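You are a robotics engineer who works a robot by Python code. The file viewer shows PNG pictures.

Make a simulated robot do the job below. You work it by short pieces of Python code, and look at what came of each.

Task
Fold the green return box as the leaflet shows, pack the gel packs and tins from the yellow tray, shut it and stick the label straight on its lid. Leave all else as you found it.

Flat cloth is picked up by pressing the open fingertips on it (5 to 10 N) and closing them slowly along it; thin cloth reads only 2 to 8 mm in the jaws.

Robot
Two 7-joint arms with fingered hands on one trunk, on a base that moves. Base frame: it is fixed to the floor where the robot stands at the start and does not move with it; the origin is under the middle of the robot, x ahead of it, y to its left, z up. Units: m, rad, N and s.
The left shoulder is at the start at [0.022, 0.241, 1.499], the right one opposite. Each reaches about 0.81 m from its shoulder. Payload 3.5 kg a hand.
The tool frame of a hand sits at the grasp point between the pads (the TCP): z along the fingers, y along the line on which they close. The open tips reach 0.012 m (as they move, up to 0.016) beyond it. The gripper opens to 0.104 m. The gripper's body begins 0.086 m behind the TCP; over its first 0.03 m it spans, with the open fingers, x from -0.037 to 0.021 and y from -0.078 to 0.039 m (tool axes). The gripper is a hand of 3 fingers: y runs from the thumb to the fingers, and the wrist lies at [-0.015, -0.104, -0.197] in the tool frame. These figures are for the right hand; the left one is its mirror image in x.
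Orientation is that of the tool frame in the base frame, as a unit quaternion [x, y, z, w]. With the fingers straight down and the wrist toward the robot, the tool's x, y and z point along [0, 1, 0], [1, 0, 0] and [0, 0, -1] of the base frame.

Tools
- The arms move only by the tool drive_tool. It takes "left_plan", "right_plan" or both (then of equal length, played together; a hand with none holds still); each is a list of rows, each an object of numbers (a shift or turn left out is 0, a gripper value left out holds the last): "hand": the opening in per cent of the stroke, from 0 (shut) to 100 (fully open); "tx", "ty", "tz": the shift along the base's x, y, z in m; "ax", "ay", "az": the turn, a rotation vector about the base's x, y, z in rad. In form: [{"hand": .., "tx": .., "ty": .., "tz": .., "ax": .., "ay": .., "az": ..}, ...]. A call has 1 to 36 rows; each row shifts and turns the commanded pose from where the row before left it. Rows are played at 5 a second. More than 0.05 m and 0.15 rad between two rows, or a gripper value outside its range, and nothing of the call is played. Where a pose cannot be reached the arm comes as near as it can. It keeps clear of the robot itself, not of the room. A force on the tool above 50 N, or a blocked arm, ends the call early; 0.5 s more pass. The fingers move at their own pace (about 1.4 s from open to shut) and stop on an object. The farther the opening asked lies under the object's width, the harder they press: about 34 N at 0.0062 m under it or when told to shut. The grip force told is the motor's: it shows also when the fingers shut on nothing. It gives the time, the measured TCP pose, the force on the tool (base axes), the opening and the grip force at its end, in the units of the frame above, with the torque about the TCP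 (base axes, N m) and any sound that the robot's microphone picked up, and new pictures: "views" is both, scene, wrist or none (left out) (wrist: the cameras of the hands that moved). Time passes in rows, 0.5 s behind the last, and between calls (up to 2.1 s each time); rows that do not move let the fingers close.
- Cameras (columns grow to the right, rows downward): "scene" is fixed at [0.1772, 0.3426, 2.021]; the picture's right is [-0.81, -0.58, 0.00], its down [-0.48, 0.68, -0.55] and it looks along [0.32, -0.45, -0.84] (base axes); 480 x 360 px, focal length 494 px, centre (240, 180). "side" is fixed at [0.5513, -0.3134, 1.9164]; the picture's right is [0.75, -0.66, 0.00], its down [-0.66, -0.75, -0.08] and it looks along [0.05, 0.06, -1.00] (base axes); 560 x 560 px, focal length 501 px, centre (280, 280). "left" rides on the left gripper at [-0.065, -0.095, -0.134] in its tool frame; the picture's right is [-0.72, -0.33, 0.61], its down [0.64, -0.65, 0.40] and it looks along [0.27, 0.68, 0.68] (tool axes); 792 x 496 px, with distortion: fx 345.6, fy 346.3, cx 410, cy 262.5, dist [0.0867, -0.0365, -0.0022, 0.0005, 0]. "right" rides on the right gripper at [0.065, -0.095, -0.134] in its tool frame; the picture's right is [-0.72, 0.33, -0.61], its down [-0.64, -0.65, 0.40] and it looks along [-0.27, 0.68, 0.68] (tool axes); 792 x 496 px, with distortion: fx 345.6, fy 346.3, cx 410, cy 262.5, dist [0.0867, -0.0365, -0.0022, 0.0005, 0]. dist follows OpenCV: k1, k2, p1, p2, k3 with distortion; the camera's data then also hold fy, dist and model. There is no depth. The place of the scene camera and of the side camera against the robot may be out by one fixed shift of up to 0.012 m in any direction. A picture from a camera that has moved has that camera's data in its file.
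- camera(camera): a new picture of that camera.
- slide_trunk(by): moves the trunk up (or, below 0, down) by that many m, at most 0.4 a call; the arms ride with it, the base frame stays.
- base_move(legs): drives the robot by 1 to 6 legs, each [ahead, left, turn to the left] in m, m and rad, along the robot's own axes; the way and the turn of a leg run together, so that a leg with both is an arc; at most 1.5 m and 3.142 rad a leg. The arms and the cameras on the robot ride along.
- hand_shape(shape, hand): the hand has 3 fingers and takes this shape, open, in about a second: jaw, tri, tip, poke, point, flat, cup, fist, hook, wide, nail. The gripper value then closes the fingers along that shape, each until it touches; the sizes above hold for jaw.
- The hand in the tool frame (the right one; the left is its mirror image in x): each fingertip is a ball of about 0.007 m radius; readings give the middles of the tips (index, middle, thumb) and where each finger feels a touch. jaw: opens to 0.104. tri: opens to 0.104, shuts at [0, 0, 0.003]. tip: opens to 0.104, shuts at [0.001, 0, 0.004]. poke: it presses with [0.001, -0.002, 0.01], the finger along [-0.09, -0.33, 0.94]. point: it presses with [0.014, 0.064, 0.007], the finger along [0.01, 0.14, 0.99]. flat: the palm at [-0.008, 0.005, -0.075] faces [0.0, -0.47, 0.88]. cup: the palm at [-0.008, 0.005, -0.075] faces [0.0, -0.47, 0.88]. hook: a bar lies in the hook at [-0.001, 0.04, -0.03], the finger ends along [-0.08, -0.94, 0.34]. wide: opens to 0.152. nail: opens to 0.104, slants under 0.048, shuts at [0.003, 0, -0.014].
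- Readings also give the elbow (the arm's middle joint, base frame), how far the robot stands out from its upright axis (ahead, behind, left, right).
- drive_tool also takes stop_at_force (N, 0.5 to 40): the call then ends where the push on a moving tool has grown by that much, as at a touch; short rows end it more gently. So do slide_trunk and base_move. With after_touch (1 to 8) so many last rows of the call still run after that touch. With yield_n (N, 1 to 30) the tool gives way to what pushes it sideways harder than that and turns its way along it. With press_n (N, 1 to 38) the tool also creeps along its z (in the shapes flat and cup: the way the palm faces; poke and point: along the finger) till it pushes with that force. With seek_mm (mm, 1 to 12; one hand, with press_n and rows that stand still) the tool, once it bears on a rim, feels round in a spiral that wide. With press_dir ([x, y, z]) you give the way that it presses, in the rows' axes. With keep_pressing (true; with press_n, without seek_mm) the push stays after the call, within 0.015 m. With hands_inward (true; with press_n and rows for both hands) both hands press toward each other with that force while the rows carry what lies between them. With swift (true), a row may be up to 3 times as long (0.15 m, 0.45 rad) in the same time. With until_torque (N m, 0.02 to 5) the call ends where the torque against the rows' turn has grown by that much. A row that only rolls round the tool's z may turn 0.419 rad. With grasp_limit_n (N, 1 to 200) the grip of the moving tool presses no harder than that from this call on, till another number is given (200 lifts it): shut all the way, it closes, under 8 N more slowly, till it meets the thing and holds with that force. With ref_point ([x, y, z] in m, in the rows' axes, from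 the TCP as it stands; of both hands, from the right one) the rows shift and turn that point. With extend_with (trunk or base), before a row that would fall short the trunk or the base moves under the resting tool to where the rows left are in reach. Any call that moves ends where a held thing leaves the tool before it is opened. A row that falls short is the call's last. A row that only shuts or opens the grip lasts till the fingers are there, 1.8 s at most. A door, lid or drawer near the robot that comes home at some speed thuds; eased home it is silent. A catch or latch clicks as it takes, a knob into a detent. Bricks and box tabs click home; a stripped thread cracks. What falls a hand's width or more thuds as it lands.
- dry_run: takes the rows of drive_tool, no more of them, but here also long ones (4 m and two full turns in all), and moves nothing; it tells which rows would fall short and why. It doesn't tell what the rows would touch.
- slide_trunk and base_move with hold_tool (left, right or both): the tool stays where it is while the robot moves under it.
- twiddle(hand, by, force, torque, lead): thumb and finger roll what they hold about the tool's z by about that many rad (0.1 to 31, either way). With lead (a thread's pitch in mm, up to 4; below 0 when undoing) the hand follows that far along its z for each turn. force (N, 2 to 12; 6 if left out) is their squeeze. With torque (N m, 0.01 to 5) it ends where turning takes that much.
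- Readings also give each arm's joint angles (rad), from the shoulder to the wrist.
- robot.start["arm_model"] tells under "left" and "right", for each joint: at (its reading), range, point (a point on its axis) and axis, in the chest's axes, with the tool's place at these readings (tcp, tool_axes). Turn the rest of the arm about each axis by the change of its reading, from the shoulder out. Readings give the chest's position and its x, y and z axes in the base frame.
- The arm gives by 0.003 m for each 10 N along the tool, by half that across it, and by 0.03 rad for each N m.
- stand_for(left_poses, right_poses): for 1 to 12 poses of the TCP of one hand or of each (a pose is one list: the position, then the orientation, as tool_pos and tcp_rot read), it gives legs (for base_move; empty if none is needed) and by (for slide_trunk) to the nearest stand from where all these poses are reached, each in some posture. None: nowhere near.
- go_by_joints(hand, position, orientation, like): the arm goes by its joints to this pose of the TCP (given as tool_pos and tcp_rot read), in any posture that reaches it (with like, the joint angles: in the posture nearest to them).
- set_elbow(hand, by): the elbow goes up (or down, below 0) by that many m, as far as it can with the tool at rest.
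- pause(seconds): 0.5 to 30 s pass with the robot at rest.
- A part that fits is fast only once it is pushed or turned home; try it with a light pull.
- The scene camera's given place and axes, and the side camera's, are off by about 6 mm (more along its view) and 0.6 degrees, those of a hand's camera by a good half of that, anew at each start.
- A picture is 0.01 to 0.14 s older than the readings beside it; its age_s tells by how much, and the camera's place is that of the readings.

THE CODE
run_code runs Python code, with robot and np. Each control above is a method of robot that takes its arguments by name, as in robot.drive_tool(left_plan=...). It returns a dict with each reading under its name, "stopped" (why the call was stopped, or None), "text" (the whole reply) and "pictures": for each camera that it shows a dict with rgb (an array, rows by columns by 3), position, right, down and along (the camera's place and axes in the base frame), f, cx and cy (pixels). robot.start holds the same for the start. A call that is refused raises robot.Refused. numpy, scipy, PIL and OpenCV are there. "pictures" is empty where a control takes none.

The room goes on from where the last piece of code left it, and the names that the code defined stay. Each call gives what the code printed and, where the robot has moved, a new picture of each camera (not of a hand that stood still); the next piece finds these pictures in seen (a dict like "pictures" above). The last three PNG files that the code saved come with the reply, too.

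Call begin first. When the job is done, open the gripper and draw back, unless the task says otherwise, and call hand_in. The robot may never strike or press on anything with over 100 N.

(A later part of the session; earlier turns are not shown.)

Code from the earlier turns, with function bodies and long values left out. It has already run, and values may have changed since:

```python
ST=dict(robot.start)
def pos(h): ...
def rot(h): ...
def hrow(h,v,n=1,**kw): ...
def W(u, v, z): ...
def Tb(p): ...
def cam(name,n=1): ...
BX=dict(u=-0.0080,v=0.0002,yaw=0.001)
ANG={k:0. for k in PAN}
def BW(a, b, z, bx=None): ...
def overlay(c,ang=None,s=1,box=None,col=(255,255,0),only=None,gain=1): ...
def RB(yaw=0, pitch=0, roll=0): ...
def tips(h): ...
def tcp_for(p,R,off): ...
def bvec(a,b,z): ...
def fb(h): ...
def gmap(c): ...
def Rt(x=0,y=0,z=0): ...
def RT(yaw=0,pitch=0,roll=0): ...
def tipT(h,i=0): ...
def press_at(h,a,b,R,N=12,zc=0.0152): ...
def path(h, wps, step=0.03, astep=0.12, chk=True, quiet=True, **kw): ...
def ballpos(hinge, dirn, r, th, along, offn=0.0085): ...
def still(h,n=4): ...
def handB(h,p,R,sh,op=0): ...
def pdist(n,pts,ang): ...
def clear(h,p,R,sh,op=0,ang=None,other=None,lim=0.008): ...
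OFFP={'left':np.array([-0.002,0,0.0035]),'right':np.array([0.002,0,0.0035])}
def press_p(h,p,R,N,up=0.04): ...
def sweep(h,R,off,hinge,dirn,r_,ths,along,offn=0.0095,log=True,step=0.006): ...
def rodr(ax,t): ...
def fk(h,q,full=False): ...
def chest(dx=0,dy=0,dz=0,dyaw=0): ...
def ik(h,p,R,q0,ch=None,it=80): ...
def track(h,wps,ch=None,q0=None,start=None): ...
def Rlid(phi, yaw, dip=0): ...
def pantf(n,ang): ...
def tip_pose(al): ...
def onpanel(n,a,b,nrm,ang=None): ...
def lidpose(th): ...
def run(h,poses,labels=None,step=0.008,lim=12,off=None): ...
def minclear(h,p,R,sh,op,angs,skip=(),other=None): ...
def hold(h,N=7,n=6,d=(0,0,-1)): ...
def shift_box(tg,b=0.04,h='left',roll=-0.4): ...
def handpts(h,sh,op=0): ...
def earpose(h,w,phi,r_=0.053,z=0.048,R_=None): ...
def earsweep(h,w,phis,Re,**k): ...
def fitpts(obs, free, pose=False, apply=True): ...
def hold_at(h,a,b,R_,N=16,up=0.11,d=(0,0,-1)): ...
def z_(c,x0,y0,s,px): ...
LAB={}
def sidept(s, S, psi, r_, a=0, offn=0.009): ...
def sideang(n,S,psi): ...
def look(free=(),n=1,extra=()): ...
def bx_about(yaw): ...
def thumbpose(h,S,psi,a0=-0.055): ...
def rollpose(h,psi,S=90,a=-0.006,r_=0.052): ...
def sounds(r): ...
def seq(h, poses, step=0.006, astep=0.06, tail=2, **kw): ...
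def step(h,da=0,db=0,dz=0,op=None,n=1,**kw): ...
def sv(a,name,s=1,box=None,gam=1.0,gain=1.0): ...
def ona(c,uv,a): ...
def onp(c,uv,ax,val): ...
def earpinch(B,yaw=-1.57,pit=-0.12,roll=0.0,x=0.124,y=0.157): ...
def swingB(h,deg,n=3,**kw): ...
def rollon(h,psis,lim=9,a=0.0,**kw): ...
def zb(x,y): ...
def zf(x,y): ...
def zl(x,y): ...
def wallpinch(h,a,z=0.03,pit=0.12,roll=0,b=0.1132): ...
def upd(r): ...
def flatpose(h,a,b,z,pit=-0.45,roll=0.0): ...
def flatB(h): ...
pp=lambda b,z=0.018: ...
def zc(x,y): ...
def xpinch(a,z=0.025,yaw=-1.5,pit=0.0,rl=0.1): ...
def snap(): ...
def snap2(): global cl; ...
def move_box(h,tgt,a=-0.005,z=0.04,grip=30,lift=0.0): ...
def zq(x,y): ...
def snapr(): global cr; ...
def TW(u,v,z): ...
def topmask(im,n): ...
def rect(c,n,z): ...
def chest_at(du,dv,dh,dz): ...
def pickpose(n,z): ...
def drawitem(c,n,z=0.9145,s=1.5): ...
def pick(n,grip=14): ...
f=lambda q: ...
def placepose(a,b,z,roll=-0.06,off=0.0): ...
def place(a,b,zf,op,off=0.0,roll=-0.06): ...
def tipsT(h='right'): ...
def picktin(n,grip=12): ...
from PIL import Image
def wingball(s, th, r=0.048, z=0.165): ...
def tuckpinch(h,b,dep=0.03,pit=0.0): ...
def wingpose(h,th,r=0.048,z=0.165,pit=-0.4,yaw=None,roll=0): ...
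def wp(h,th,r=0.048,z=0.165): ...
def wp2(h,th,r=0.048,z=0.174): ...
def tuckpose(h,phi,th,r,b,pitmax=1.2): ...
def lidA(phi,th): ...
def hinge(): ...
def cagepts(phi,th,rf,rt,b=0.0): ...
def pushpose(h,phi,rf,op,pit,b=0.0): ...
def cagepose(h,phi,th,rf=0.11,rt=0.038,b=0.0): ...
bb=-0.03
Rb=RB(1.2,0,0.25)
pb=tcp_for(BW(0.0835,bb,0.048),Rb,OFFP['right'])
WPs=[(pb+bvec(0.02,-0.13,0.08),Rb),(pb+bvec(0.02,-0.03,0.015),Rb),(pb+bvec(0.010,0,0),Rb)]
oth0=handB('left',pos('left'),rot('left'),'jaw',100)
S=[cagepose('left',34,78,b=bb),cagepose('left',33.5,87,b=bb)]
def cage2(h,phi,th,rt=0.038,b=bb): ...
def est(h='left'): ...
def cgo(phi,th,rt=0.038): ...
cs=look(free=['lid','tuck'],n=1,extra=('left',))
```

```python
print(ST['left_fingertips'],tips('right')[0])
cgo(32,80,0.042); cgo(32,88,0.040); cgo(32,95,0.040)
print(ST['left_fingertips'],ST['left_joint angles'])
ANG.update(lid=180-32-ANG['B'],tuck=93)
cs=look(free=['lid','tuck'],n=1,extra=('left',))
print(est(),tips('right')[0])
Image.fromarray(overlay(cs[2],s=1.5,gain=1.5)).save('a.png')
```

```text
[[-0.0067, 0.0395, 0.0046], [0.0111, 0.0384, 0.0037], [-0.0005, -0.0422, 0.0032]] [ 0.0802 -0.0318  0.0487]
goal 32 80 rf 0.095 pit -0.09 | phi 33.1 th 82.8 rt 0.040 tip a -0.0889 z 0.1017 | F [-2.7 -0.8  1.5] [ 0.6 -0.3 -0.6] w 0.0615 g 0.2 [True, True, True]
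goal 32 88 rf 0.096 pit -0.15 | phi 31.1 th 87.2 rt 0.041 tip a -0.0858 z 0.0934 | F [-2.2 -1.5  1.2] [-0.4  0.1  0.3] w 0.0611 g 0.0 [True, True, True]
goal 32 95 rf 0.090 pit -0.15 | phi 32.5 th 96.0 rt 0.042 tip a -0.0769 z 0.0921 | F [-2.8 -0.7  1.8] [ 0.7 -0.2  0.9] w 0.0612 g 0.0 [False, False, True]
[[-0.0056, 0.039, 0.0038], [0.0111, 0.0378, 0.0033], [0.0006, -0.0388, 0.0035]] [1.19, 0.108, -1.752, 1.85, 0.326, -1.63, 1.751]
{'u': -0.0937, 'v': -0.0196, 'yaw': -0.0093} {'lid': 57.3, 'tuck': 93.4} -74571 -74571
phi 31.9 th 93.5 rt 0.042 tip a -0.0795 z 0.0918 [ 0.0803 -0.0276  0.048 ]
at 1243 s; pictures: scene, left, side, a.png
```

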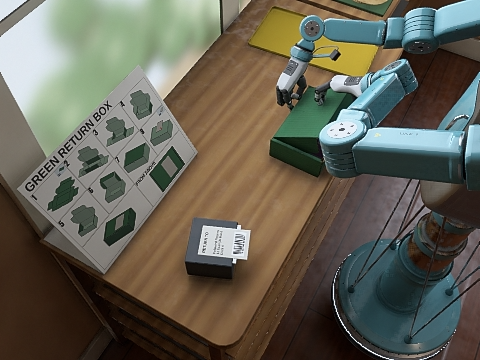

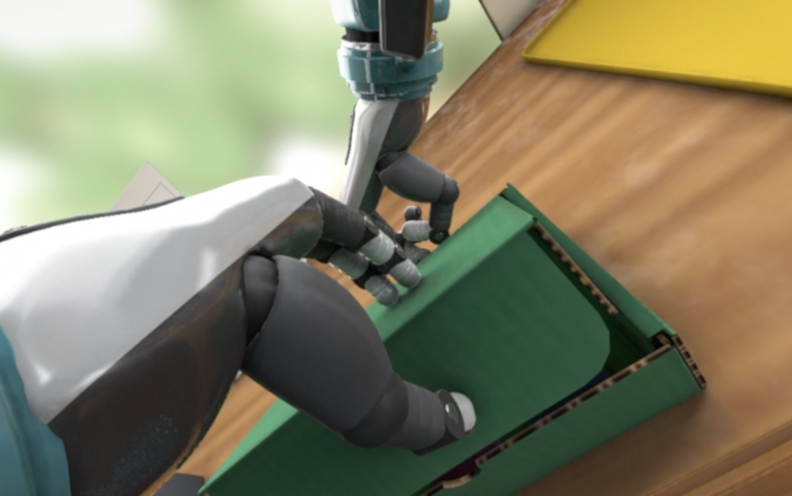

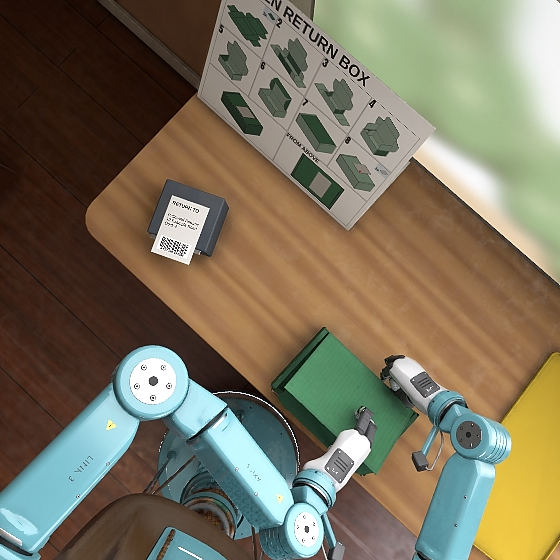

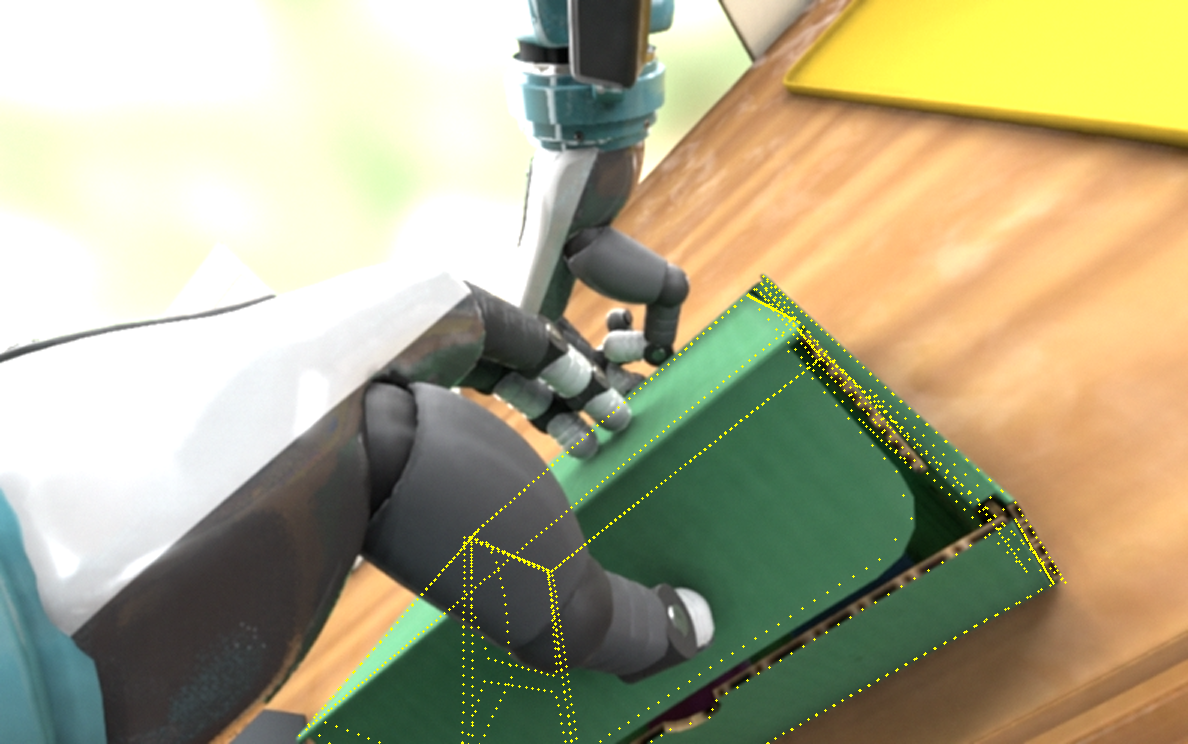

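```python
ANG['B']=91
cgo(31,99,0.040); cgo(30,103,0.040)
print(ST['left_fingertips'],ST['left_joint angles'])
ANG.update(lid=180-30-ANG['B'],tuck=102)
cs=look(free=['lid','tuck'],n=1,extra=('left',))
print(est(),tips('right')[0])
Image.fromarray(overlay(cs[2],s=2.5,gain=1.8,box=(340,160,760,496))).save('a.png')
Image.fromarray(overlay(cs[0],s=4,gain=1.3,box=(250,310,440,500),only=[])).save('b.png')
```

```text
goal 31 99 rf 0.087 pit -0.15 | phi 30.5 th 96.6 rt 0.040 tip a -0.0781 z 0.0866 | F [-3.  -1.4  1.3] [1.2 1.  0.6] w 0.0644 g 0.1 [False, False, True]
goal 30 103 rf 0.082 pit -0.16 | phi 29.4 th 102.0 rt 0.040 tip a -0.0727 z 0.0817 | F [-3.6  0.8  2.5] [ 3.3  0.6 -0.7] w 0.0637 g 0.0 [False, False, True]
[[-0.0056, 0.039, 0.0038], [0.0111, 0.0378, 0.0033], [0.001, -0.0404, 0.0029]] [1.18, 0.113, -1.761, 1.829, 0.305, -1.595, 1.747]
{'u': -0.0927, 'v': -0.0196, 'yaw': -0.0151} {'lid': 59.0, 'tuck': 103.4} -74201 -74201
phi 29.1 th 100.7 rt 0.039 tip a -0.0741 z 0.0813 [ 0.0786 -0.0318  0.0492]
at 1245 s; pictures: scene, left, side, a.png, b.png
```

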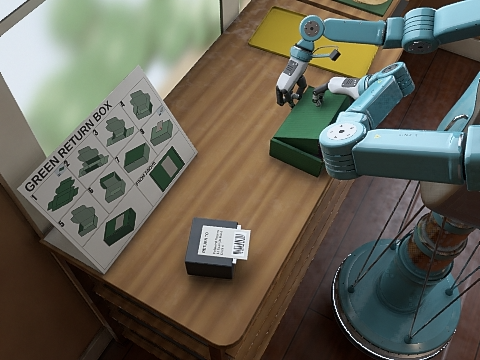

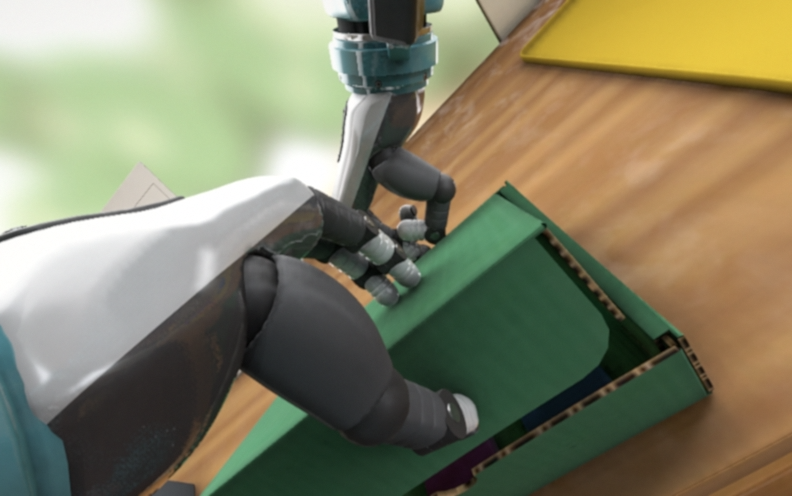

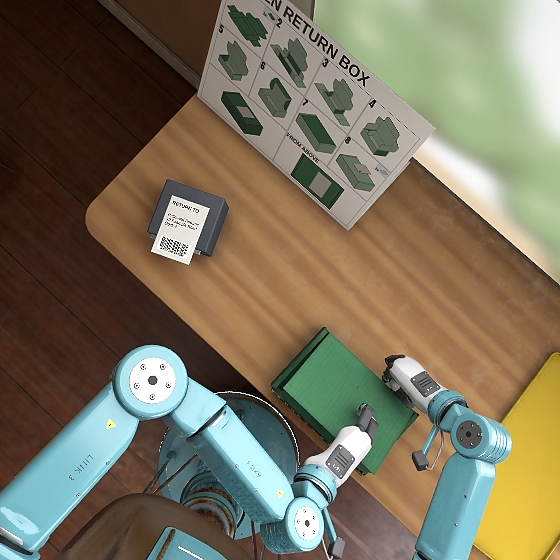

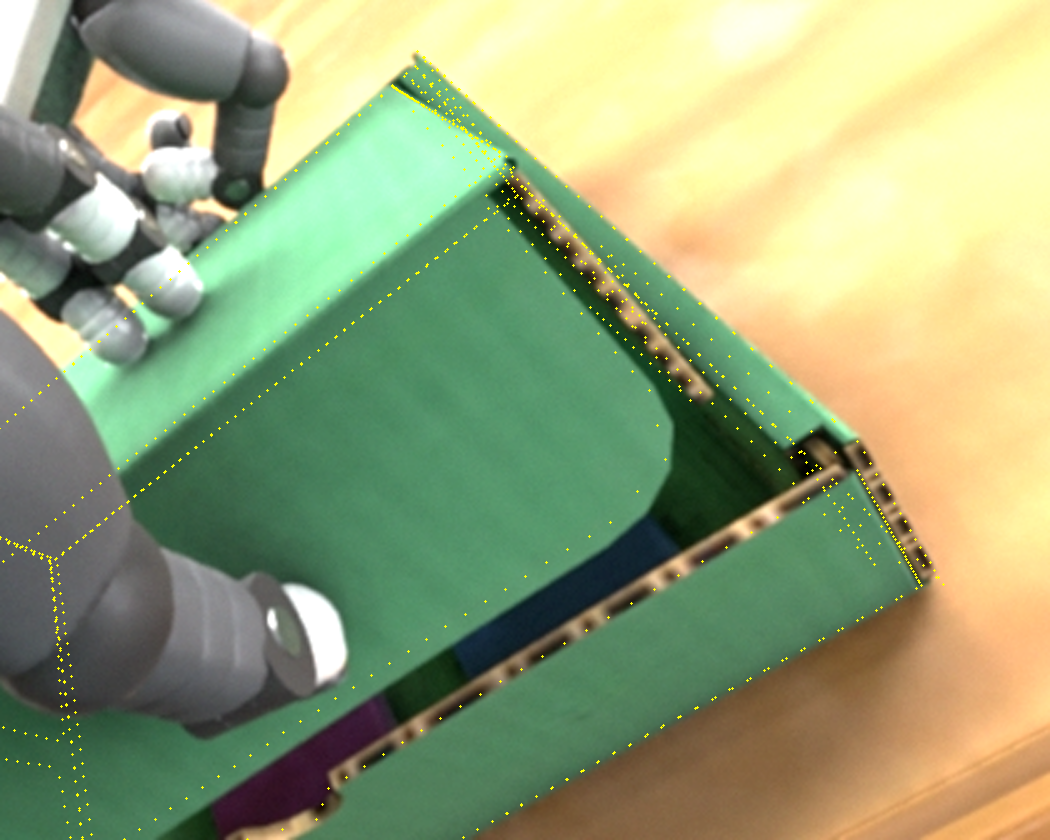

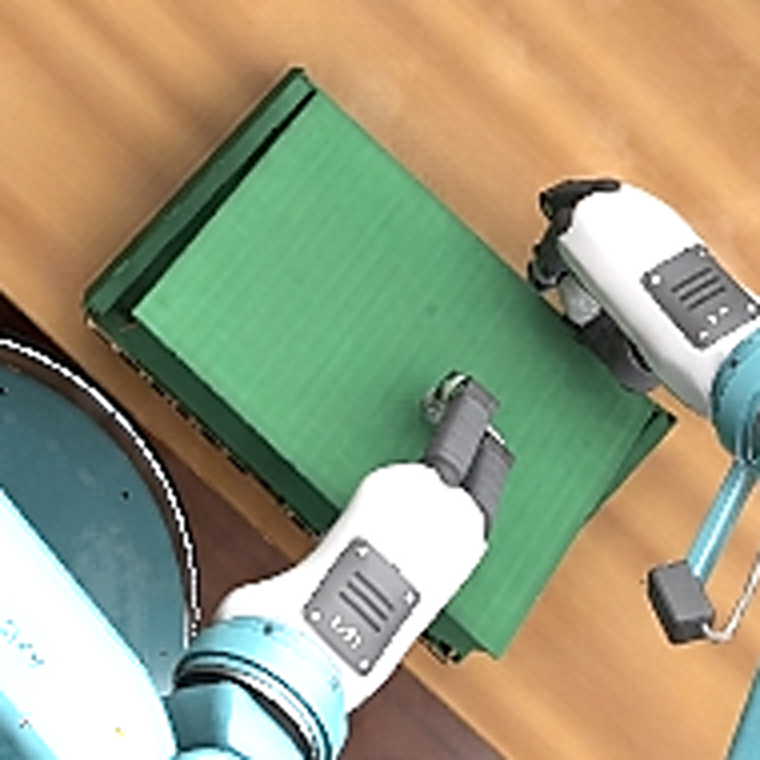

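```python
cgo(27,104.5,0.039); cgo(24.5,104,0.039)
cgo(22,103,0.039)
ANG.update(lid=180-22-ANG['B'],tuck=102)
cs=look(free=['lid','tuck'],n=1,extra=('left',))
print(est(),tips('right')[0],tips('left'))
Image.fromarray(overlay(cs[2],s=2.5,gain=1.8,box=(340,160,760,496),only=[])).save('a.png')
Image.fromarray(overlay(cs[0],s=4,gain=1.3,box=(250,310,440,500),only=[])).save('b.png')
```

```text
goal 27 104.5 rf 0.081 pit -0.20 | phi 27.5 th 106.5 rt 0.039 tip a -0.0680 z 0.0757 | F [-4.2 -0.2  2.1] [3.3 0.2 1.3] w 0.0619 g 0.0 [False, False, True]
goal 24.5 104 rf 0.082 pit -0.25 | phi 23.5 th 106.9 rt 0.038 tip a -0.0676 z 0.0658 | F [-2.6 -0.6  1.6] [2.1 0.3 0.3] w 0.0629 g 0.1 [False, True, True]
goal 22 103 rf 0.084 pit -0.32 | phi 23.0 th 103.1 rt 0.040 tip a -0.0717 z 0.0650 | F [-1.7 -0.6  0.7] [ 2.6  0.5 -0.3] w 0.0609 g 0.1 [False, False, True]
{'u': -0.092, 'v': -0.0191, 'yaw': -0.0225} {'lid': 65.7, 'tuck': 105.4} -80206 -80206
phi 22.8 th 102.3 rt 0.040 tip a -0.0725 z 0.0648 [ 0.0792 -0.0306  0.0492] [[-0.0037 -0.0367  0.1133]
 [-0.0037 -0.0187  0.1129]
 [-0.0763 -0.032   0.0912]]
at 1248 s; pictures: scene, left, side, a.png, b.png
```

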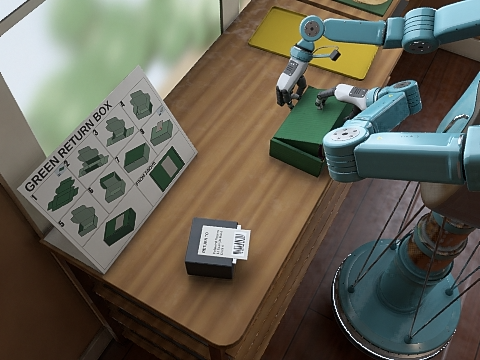

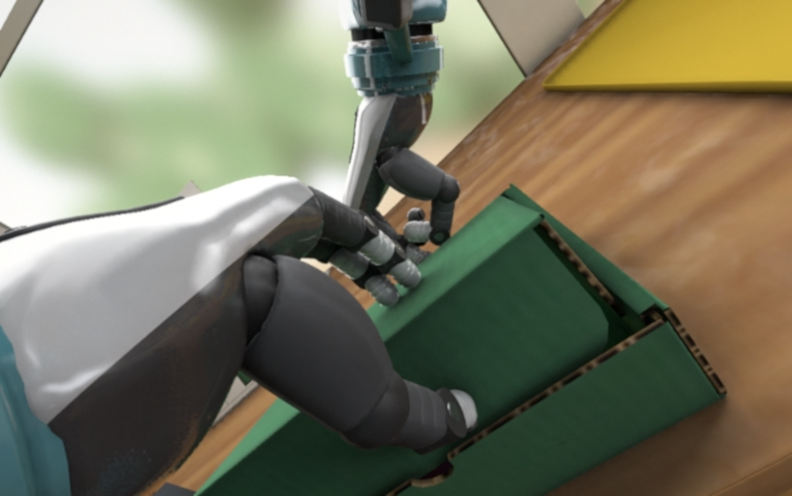

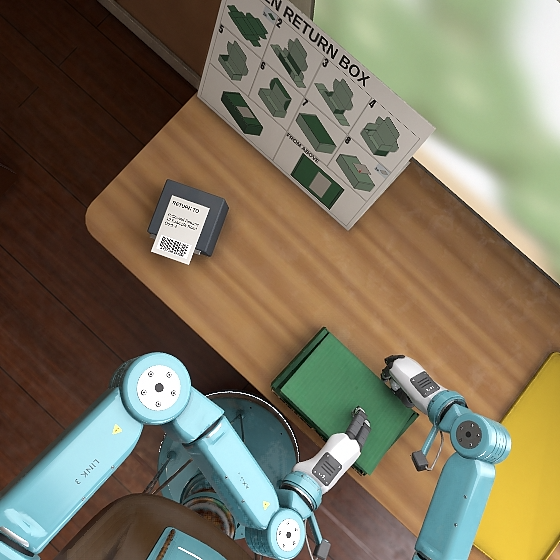

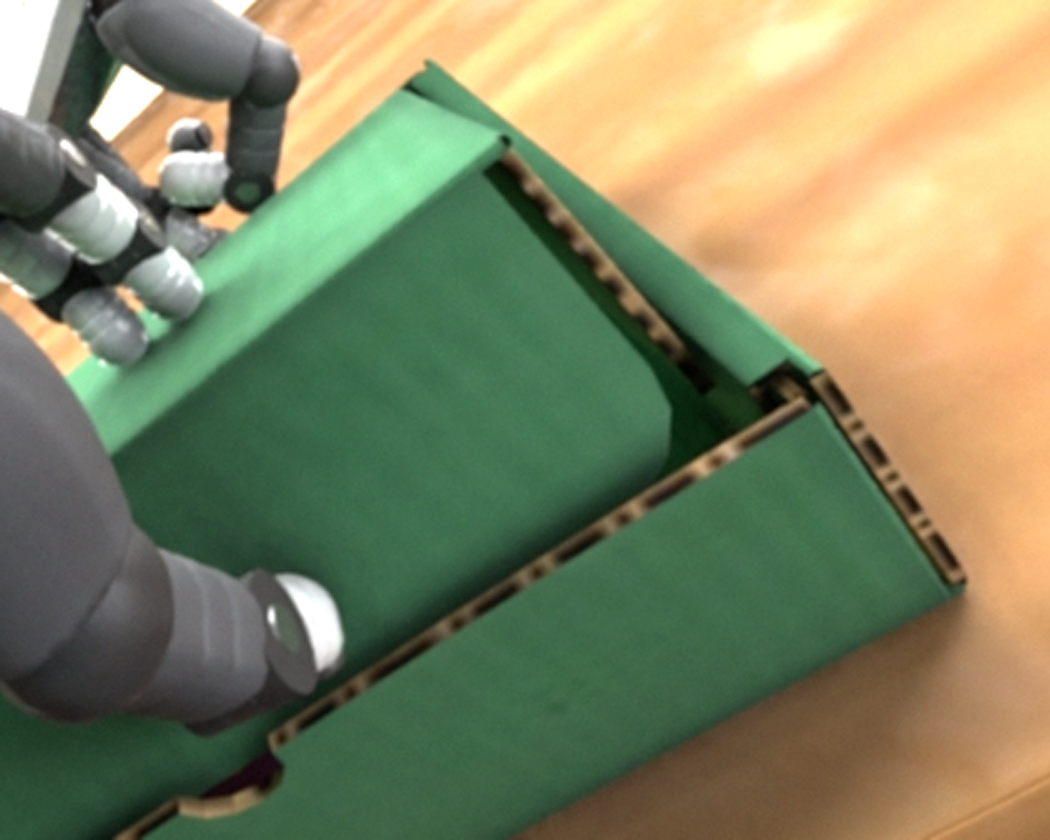

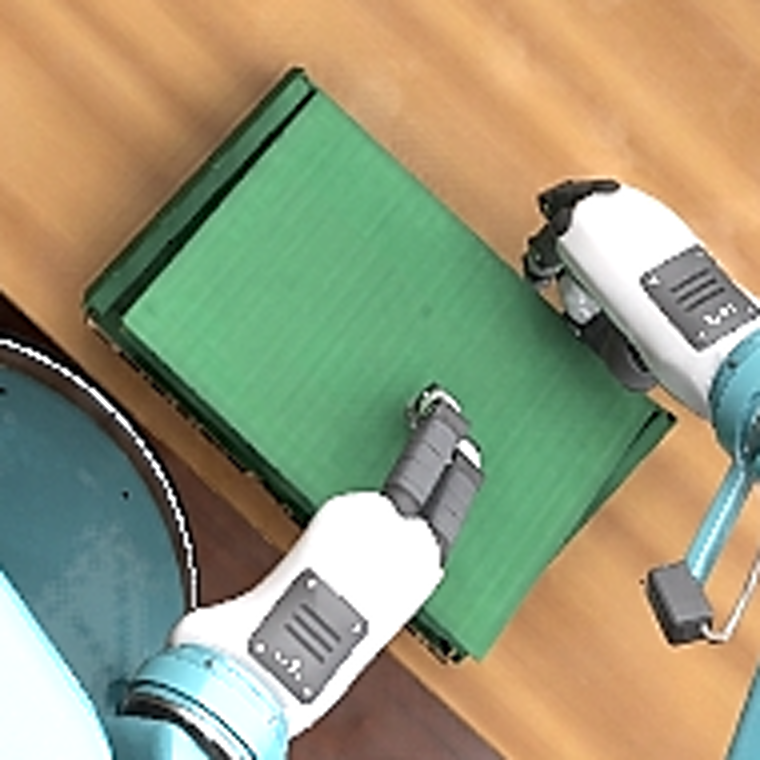

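```python
step('left',dz=-0.003)
def push2(phi,rf,pit,h='left',b=bb):
    ft=np.array(ST[h+'_fingertips']); f=ft[:2].mean(0)
    Fb=cagepts(phi,70,rf,0.03,b)[0]; R_=RB(0,pit,0)
    return tcp_for(BW(*Fb),R_,[0,f[1],f[2]]),R_
path('left',[push2(19,0.092,-0.3),push2(16,0.105,-0.22),push2(13,0.113,-0.18),push2(10,0.118,-0.15)],step=0.004,astep=0.04,stop_at_force=12)
print(est(),fb('left').round(1),fb('right').round(1),tips('left'))
ANG.update(lid=180-10-ANG['B'],tuck=94)
cs=look(free=['lid'],n=1,extra=('left',))
Image.fromarray(overlay(cs[2],s=2.5,gain=1.8,box=(340,160,760,496),only=[])).save('a.png')
```

```text
F [-2.2 -1.4  2. ] oth [2.  0.6 0.1] w 0.0619 g 0.1 fing [-0.004  -0.0285  0.1098] thumb [-0.0794 -0.0318  0.0857]  
phi 9.9 th 28.4 rt 0.048 tip a -0.1308 z 0.0762 [1.  0.3 2.1] [-0.7 -0.  -1.1] [[-0.0418 -0.0357  0.1008]
 [-0.0433 -0.0177  0.1004]
 [-0.1171 -0.0287  0.0897]]
{'u': -0.0961, 'v': -0.0187, 'yaw': -0.0334} {'lid': 78.4} -60172 -60172
at 1252 s; pictures: scene, left, side, a.png
```

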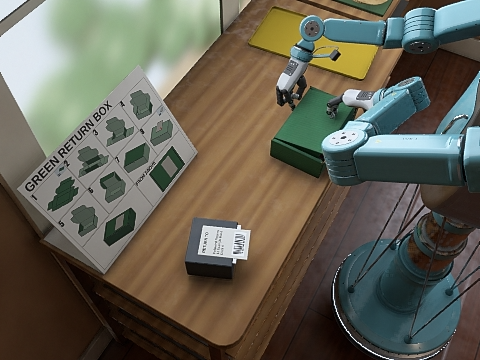

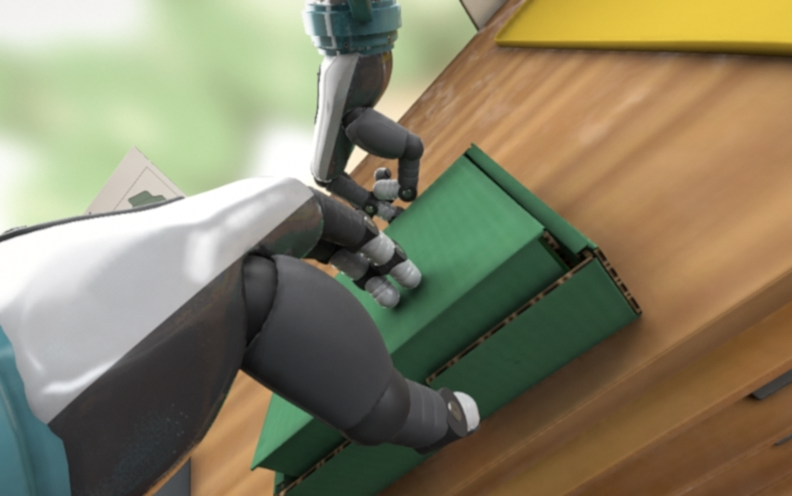

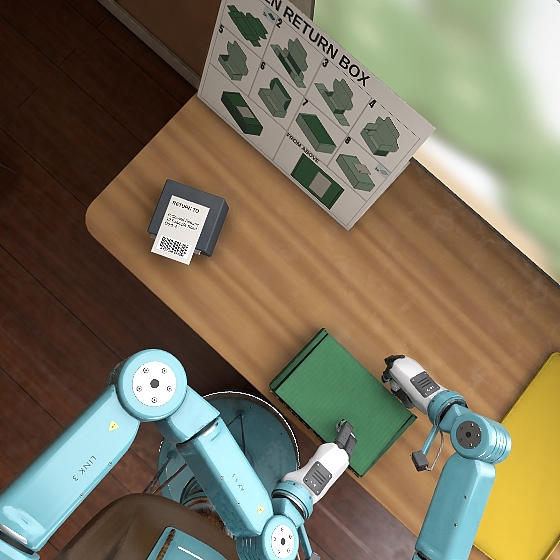

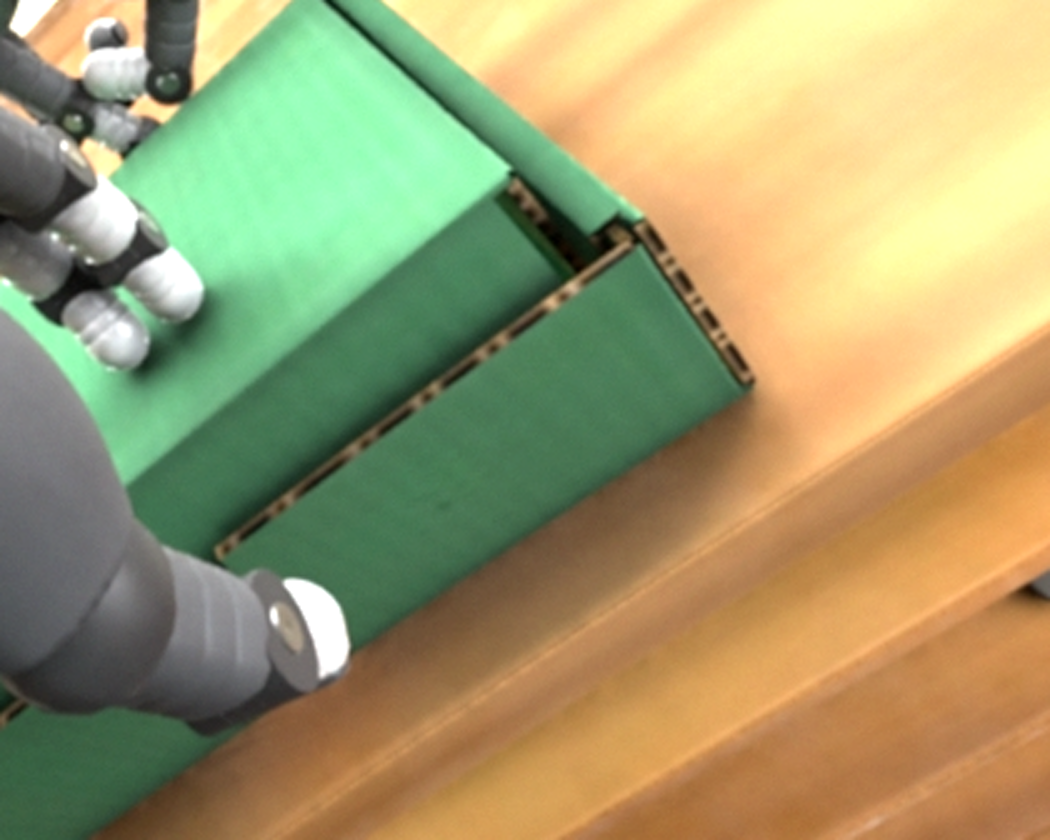

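```python
path('right',[(pos('right')+bvec(0.02,-0.02,0.015),None),(pos('right')+bvec(0.025,-0.12,0.06),None),(BW(0.03,-0.19,0.10),RB(1.3,-0.65,0.15))],step=0.02)
for ph_,rf_ in ((7,0.12),(4,0.122),(2,0.123),(0,0.124)):
    r=path('left',[push2(ph_,rf_,-0.15)],step=0.003,astep=0.04,stop_at_force=6)
    print(ph_,est()[:9],fb('left').round(1),tips('left')[:2].mean(0),r['stopped'])
    if r['stopped']: break
ANG.update(lid=180-0-ANG['B'],tuck=90)
cs=look(free=['lid','B'],n=1,extra=('right','left'))
Image.fromarray(overlay(cs[2],s=2.5,gain=1.3,box=(20,20,460,400),only=[])).save('a.png')
```

```text
7 phi 6.3 t [0.4 0.1 0.7] [-0.0445 -0.0263  0.0931] None
4 phi 4.2 t [0.5 0.4 1.7] [-0.0469 -0.029   0.089 ] None
2 phi 2.6 t [-0.3  0.2  0.7] [-0.0513 -0.0269  0.0858] None
0 phi -1.2  [0.2 0.3 0.8] [-0.052  -0.0293  0.0775] None
{'u': -0.0965, 'v': -0.0182, 'yaw': -0.0416} {'lid': 94.0, 'B': 89.0} -89135 -89135
at 1260 s; pictures: scene, right, left, side, a.png
```

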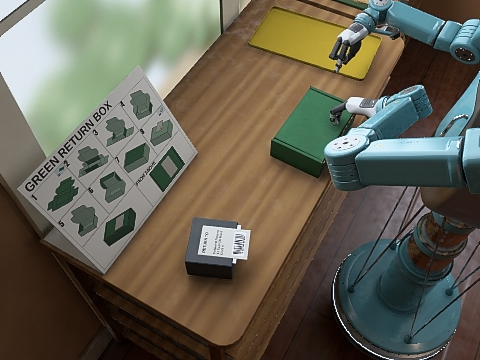

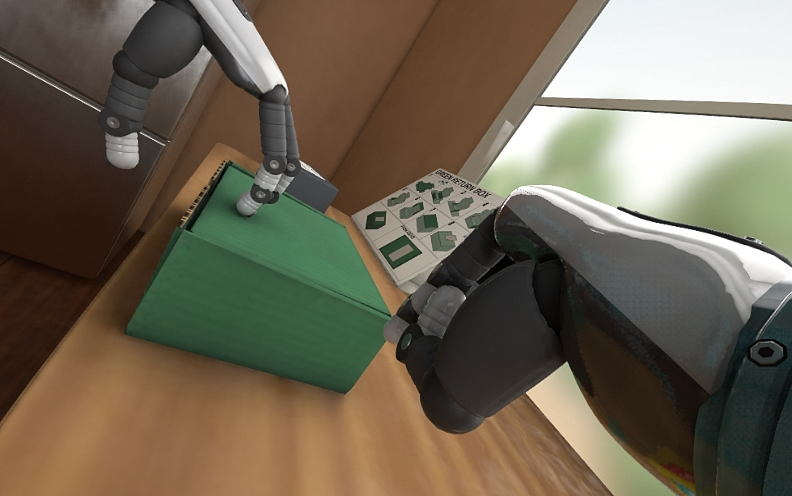

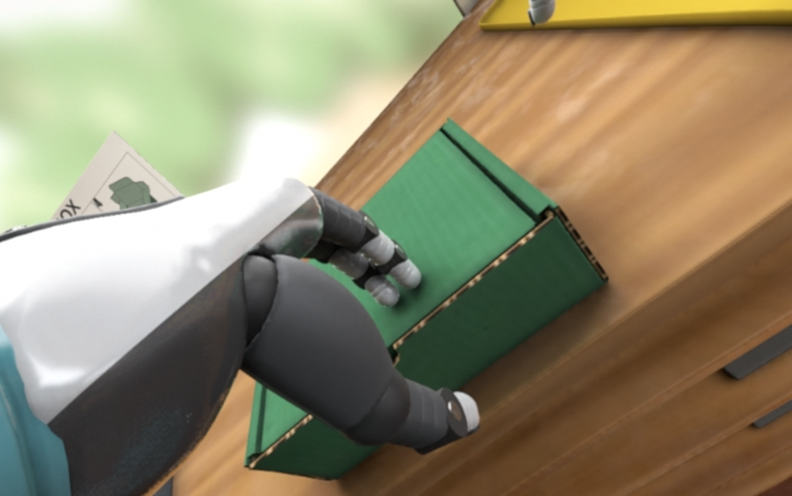

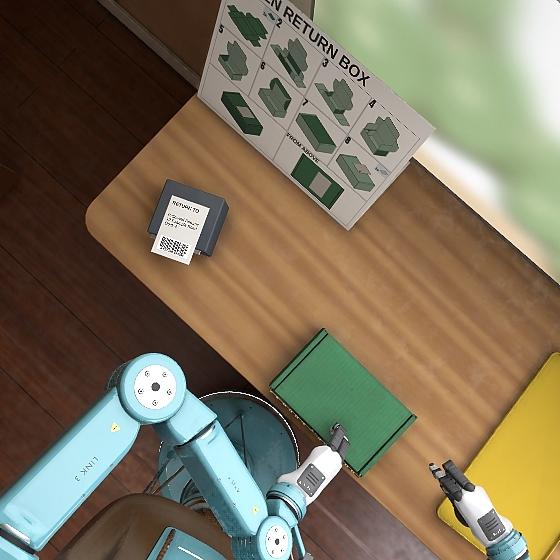

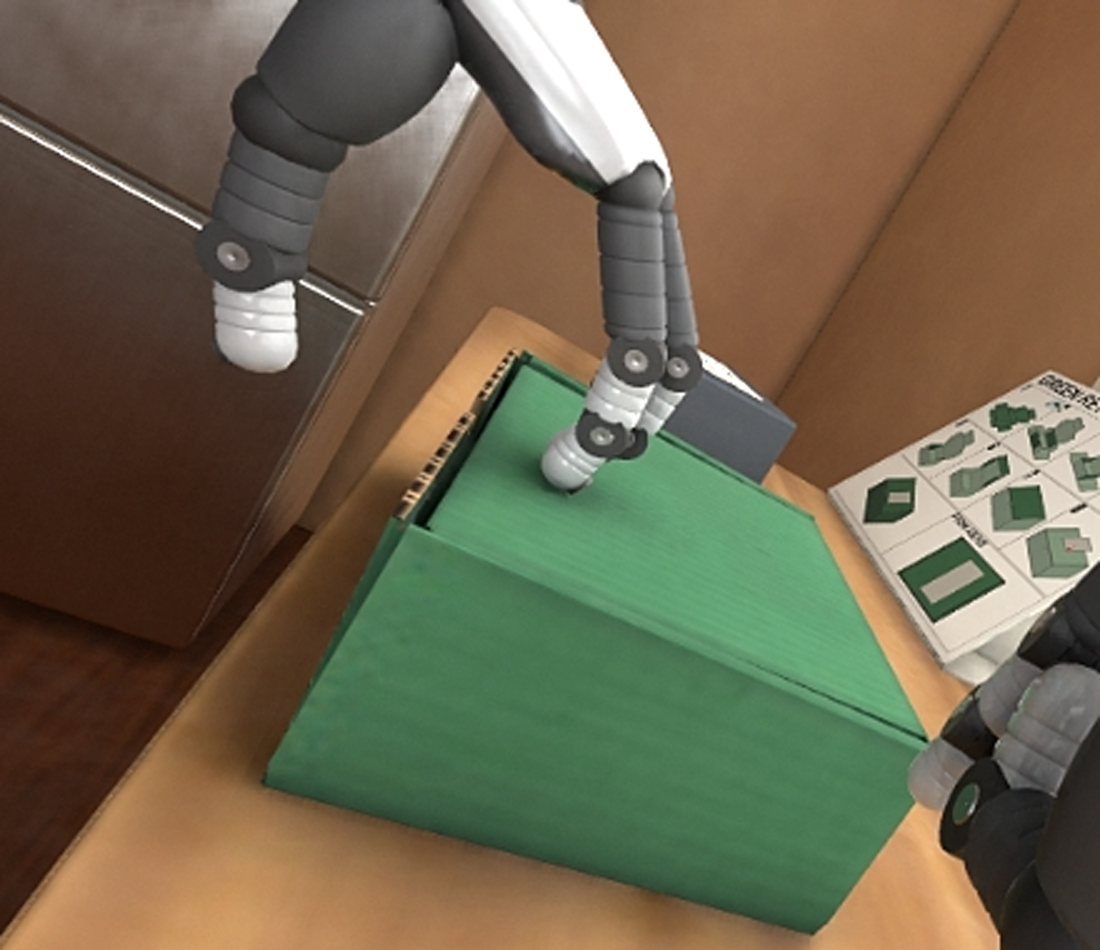

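```python
r=path('left',[(pos('left')-[0,0,0.008],None)],step=0.001,stop_at_force=4)
print(est()[:9],fb('left').round(1),tips('left')[:2].mean(0),r['stopped'])
r=upd(robot.pause(seconds=20)); print(fb('left').round(1),tips('left')[:2].mean(0))
c0=cam('right',2)
path('left',[(pos('left')+[0,0,0.03],None)],step=0.003)
upd(robot.pause(seconds=3))
c1=cam('right',2)
a=np.hstack([overlay(c,s=3,gain=1.3,box=(140,130,330,330),only=[]) for c in (c0,c1)])
Image.fromarray(a).save('a.png')
```

```text
time: 1261.8 | Ltool_pos: [0.4401, -0.5396, 0.9754] | Ltcp_rot: [0.68, 0.729, 0.057, 0.051] | Lforce: [-0.6, 0.7, 2.2] | Lwrist_torque: [0.03, -0.1, 0.04] | Lwidth: 0.0622 | Lgrasp_force: 0.0 | Ltouch: [-, [0.0091, 0.0368, 0.0123], -] | stopped in row 5 (left hand): the force on the tool changed by as much as was asked; the commanded pose now lies on the row's line, as far along as the tool got
phi -1.3  [-0.6  0.7  2.2] [-0.0501 -0.0287  0.0773] stopped in row 5 (left hand): the force on the tool changed by as much as was asked; the commanded pose now lies on the row's line, as far along as the tool got
[-0.4 -0.   1.6] [-0.0502 -0.0286  0.0775]
at 1287 s; pictures: scene, left, side, a.png
```

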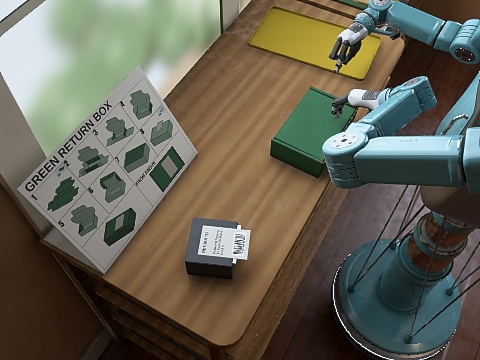

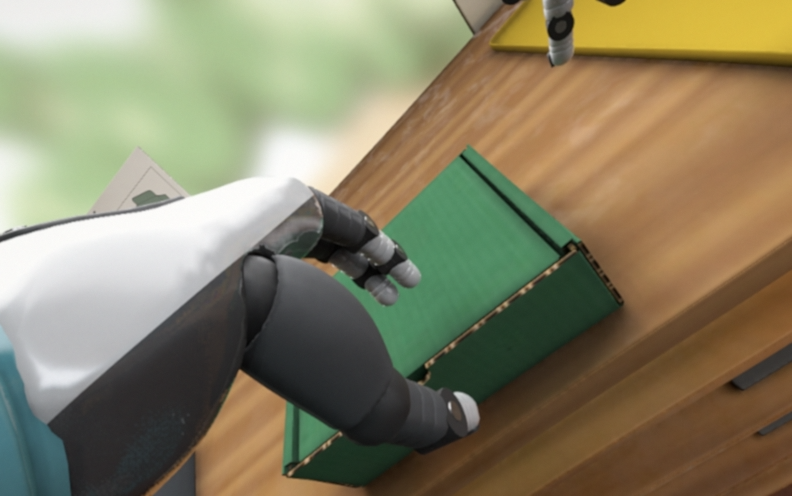

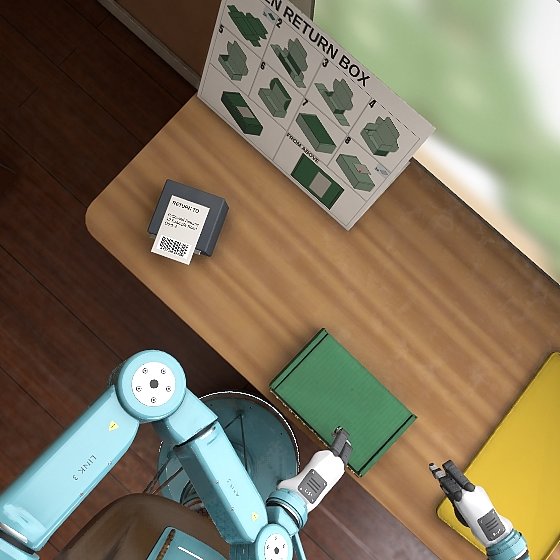

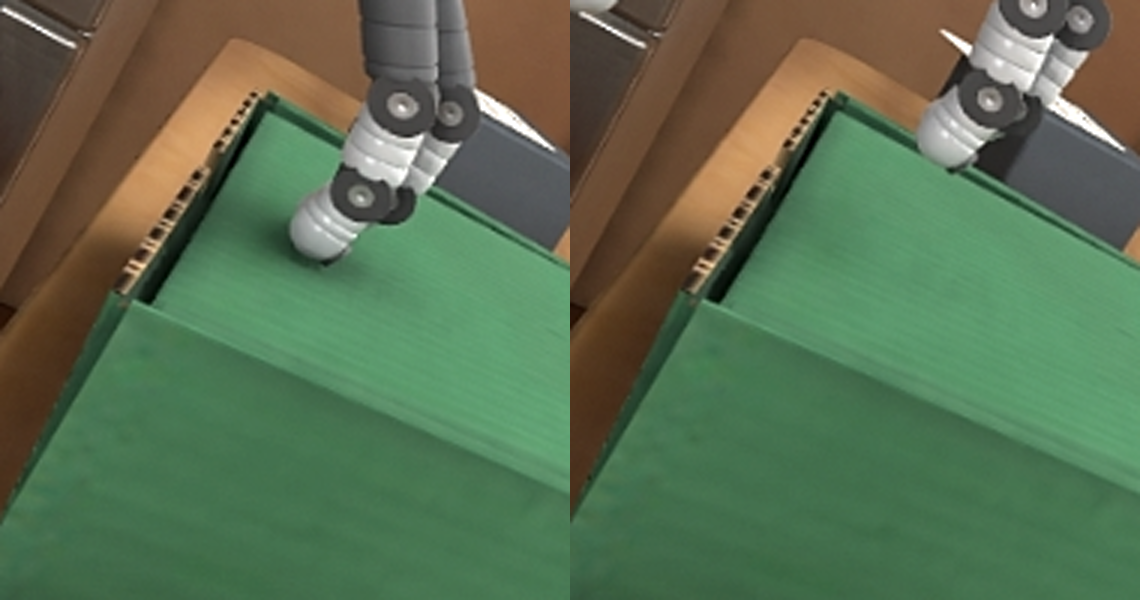

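```python
path('left',[(pos('left')+bvec(0,0.02,0.05),None),(BW(-0.04,0.2,0.17),RB(0,-0.5))])
cs=look(free=['lid','B'],n=2,extra=('right','left'))
LT={k:Tb(v) for k,v in LAB.items()}; print(LT)
Bm=(LT['BL']+LT['BR'])/2; Tm=(LT['TL']+LT['TR'])/2; Ld=(Tm-Bm); LL=np.linalg.norm(Ld); Ld/=LL; Lyaw=np.arctan2(Ld[1],Ld[0]); print(Bm,Tm,LL,Lyaw)
def labpick(d,pit,dz=0,side=0):
    R_=RT(Lyaw,pit,0); q=Bm+Ld*d+[0,0,dz]+side*np.array([-Ld[1],Ld[0],0])
    return tcp_for(W(*q),R_,[0,0,0.0035]),R_
for pit in (-1.0,-1.2,-1.35):
    print(pit,clear('left',*labpick(0.012,pit),'jaw',30,lim=0.02))
    track('left',[labpick(-0.05,pit,0.02),labpick(0.012,pit)])
print(Tb(ST['chest position']))
for pit in (-0.9,-1.05,-1.2,-1.35):
  for hz in (0.012,0.018,0.024):
    R_=RB(0,pit,0); p=tcp_for(BW(-0.046,-0.02,0.072+hz),R_,[0,0,0.0035]); print(pit,hz,clear('left',p,R_,'jaw',0,lim=0.006))
```

```text
{'u': -0.0959, 'v': -0.0186, 'yaw': -0.0417} {'lid': 96.7, 'B': 88.7} -85558 -85558
{'TL': array([-0.0277,  0.4793,  0.9765]), 'TR': array([0.0016, 0.4086, 0.9766]), 'BL': array([-0.1332,  0.435 ,  0.9752]), 'BR': array([-0.1043,  0.3642,  0.9766]), 'dispFR': array([-0.0651,  0.3589,  0.9733]), 'dispBR': array([0.0326, 0.401 , 0.975 ])}
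[-0.1188  0.3996  0.9759] [-0.013   0.444   0.9766] 0.11467334174706559 0.39744034167157194
-1.0 []
  err 0.000 [ 0.85  1.04 -2.12  1.89 -0.95 -1.8   2.4 ] elbow [-0.42  0.47  1.24]
  err 0.000 [ 0.89  0.97 -2.07  1.66 -0.87 -1.64  2.5 ] elbow [-0.4   0.46  1.23]
-1.2 []
  err 0.000 [ 0.76  0.93 -2.09  1.69 -1.06 -1.95  2.46] elbow [-0.41  0.45  1.21]
  err 0.000 [ 0.79  0.85 -2.04  1.45 -0.97 -1.79  2.58] elbow [-0.39  0.44  1.2 ]
-1.35 []
  err 0.000 [ 0.56  0.88 -1.85  1.51 -1.24 -1.96  2.46] elbow [-0.43  0.44  1.18]
  err 0.000 [ 0.6   0.78 -1.81  1.24 -1.15 -1.81  2.61] elbow [-0.41  0.42  1.17]
[-0.5234 -0.0206  1.3681]
-0.9 0.012 ['thb1-F 2.6']
-0.9 0.018 []
-0.9 0.024 []
-1.05 0.012 ['thb1-F -1.8']
-1.05 0.018 ['thb1-F 4.2']
-1.05 0.024 []
-1.2 0.012 ['thb1-F -6.5']
-1.2 0.018 ['thb1-F -0.6']
-1.2 0.024 ['thb1-F 5.4']
-1.35 0.012 ['thb1-F -9.4', 'thb1-lid 4.3', 'thb1-tuck 4.3']
-1.35 0.018 ['thb1-F -5.7']
-1.35 0.024 ['thb1-F 0.2']
at 1290 s; pictures: scene, left, side
```

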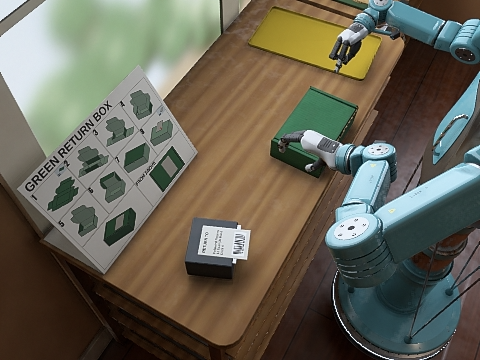

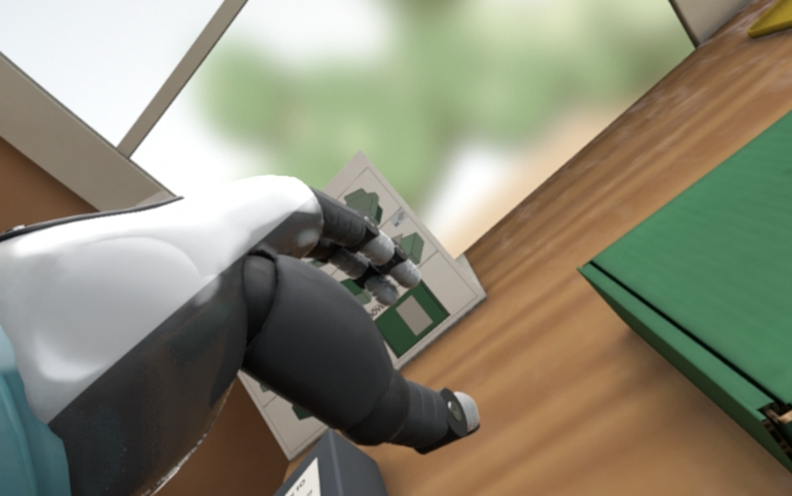

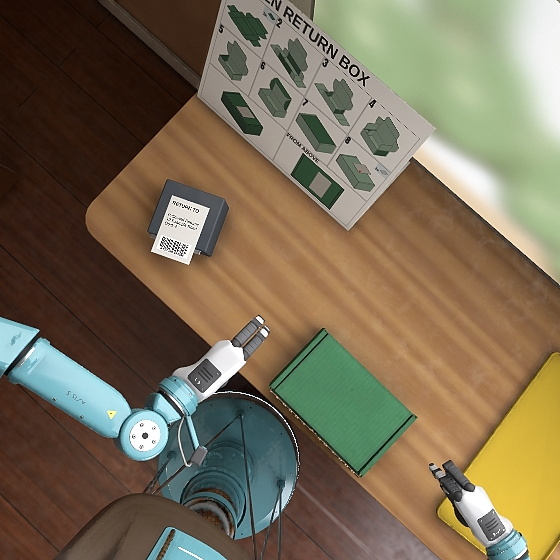

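```python
ANG['lid']=92.5
path('right',[(pos('right')+[0,0,0.14],None)])
path('left',[(pos('left')+[0,0,0.07],None)])
upd(robot.base_move(legs=[[-0.07,0.12,0.06]]))
upd(robot.slide_trunk(by=-0.07))
print(Tb(ST['chest position']),Tb(pos('left')),Tb(pos('right')))
track('left',[labpick(-0.07,-1.25,0.03),labpick(0.012,-1.25)])
track('right',[(TW(-0.06,0.15,0.15),RT(1.35,-0.65,0.15))])
for pit in (-1.25,):
    R_=RB(0,pit,0); p=tcp_for(BW(-0.046,-0.02,0.072+0.03),R_,[0,0,0.0035]); track('left',[(p+bvec(0,0.2,0.05),R_),(p,R_)])
```

```text
DRY: left hand would fall short: row 3 (row 3: joint 4 at its end (1 is at the shoulder); short by 0.009 m and 0.0 rad; the last pose is in reach with the trunk moved by 0.05 m; with extend_with the robot looks for a place from which the rows are in reach)
left fingertips at the last pose, as now bent (base frame): [[0.509, -0.31, 1.154], [0.508, -0.293, 1.154], [0.44, -0.308, 1.119]]
Traceback (most recent call last):
  File "code213", line 3, in <module>
    path('left',[(pos('left')+[0,0,0.07],None)])
    ~~~~^^^^^^^^^^^^^^^^^^^^^^^^^^^^^^^^^^^^^^^^
  File "code33", line 12, in path
    if chk and not check(**{h+'_plan':rows[:36]}): raise Exception('dry run short')
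                                                   ^^^^^^^^^^^^^^^^^^^^^^^^^^^^^^^^
Exception: dry run short
at 1291 s; pictures: scene, right, side
```

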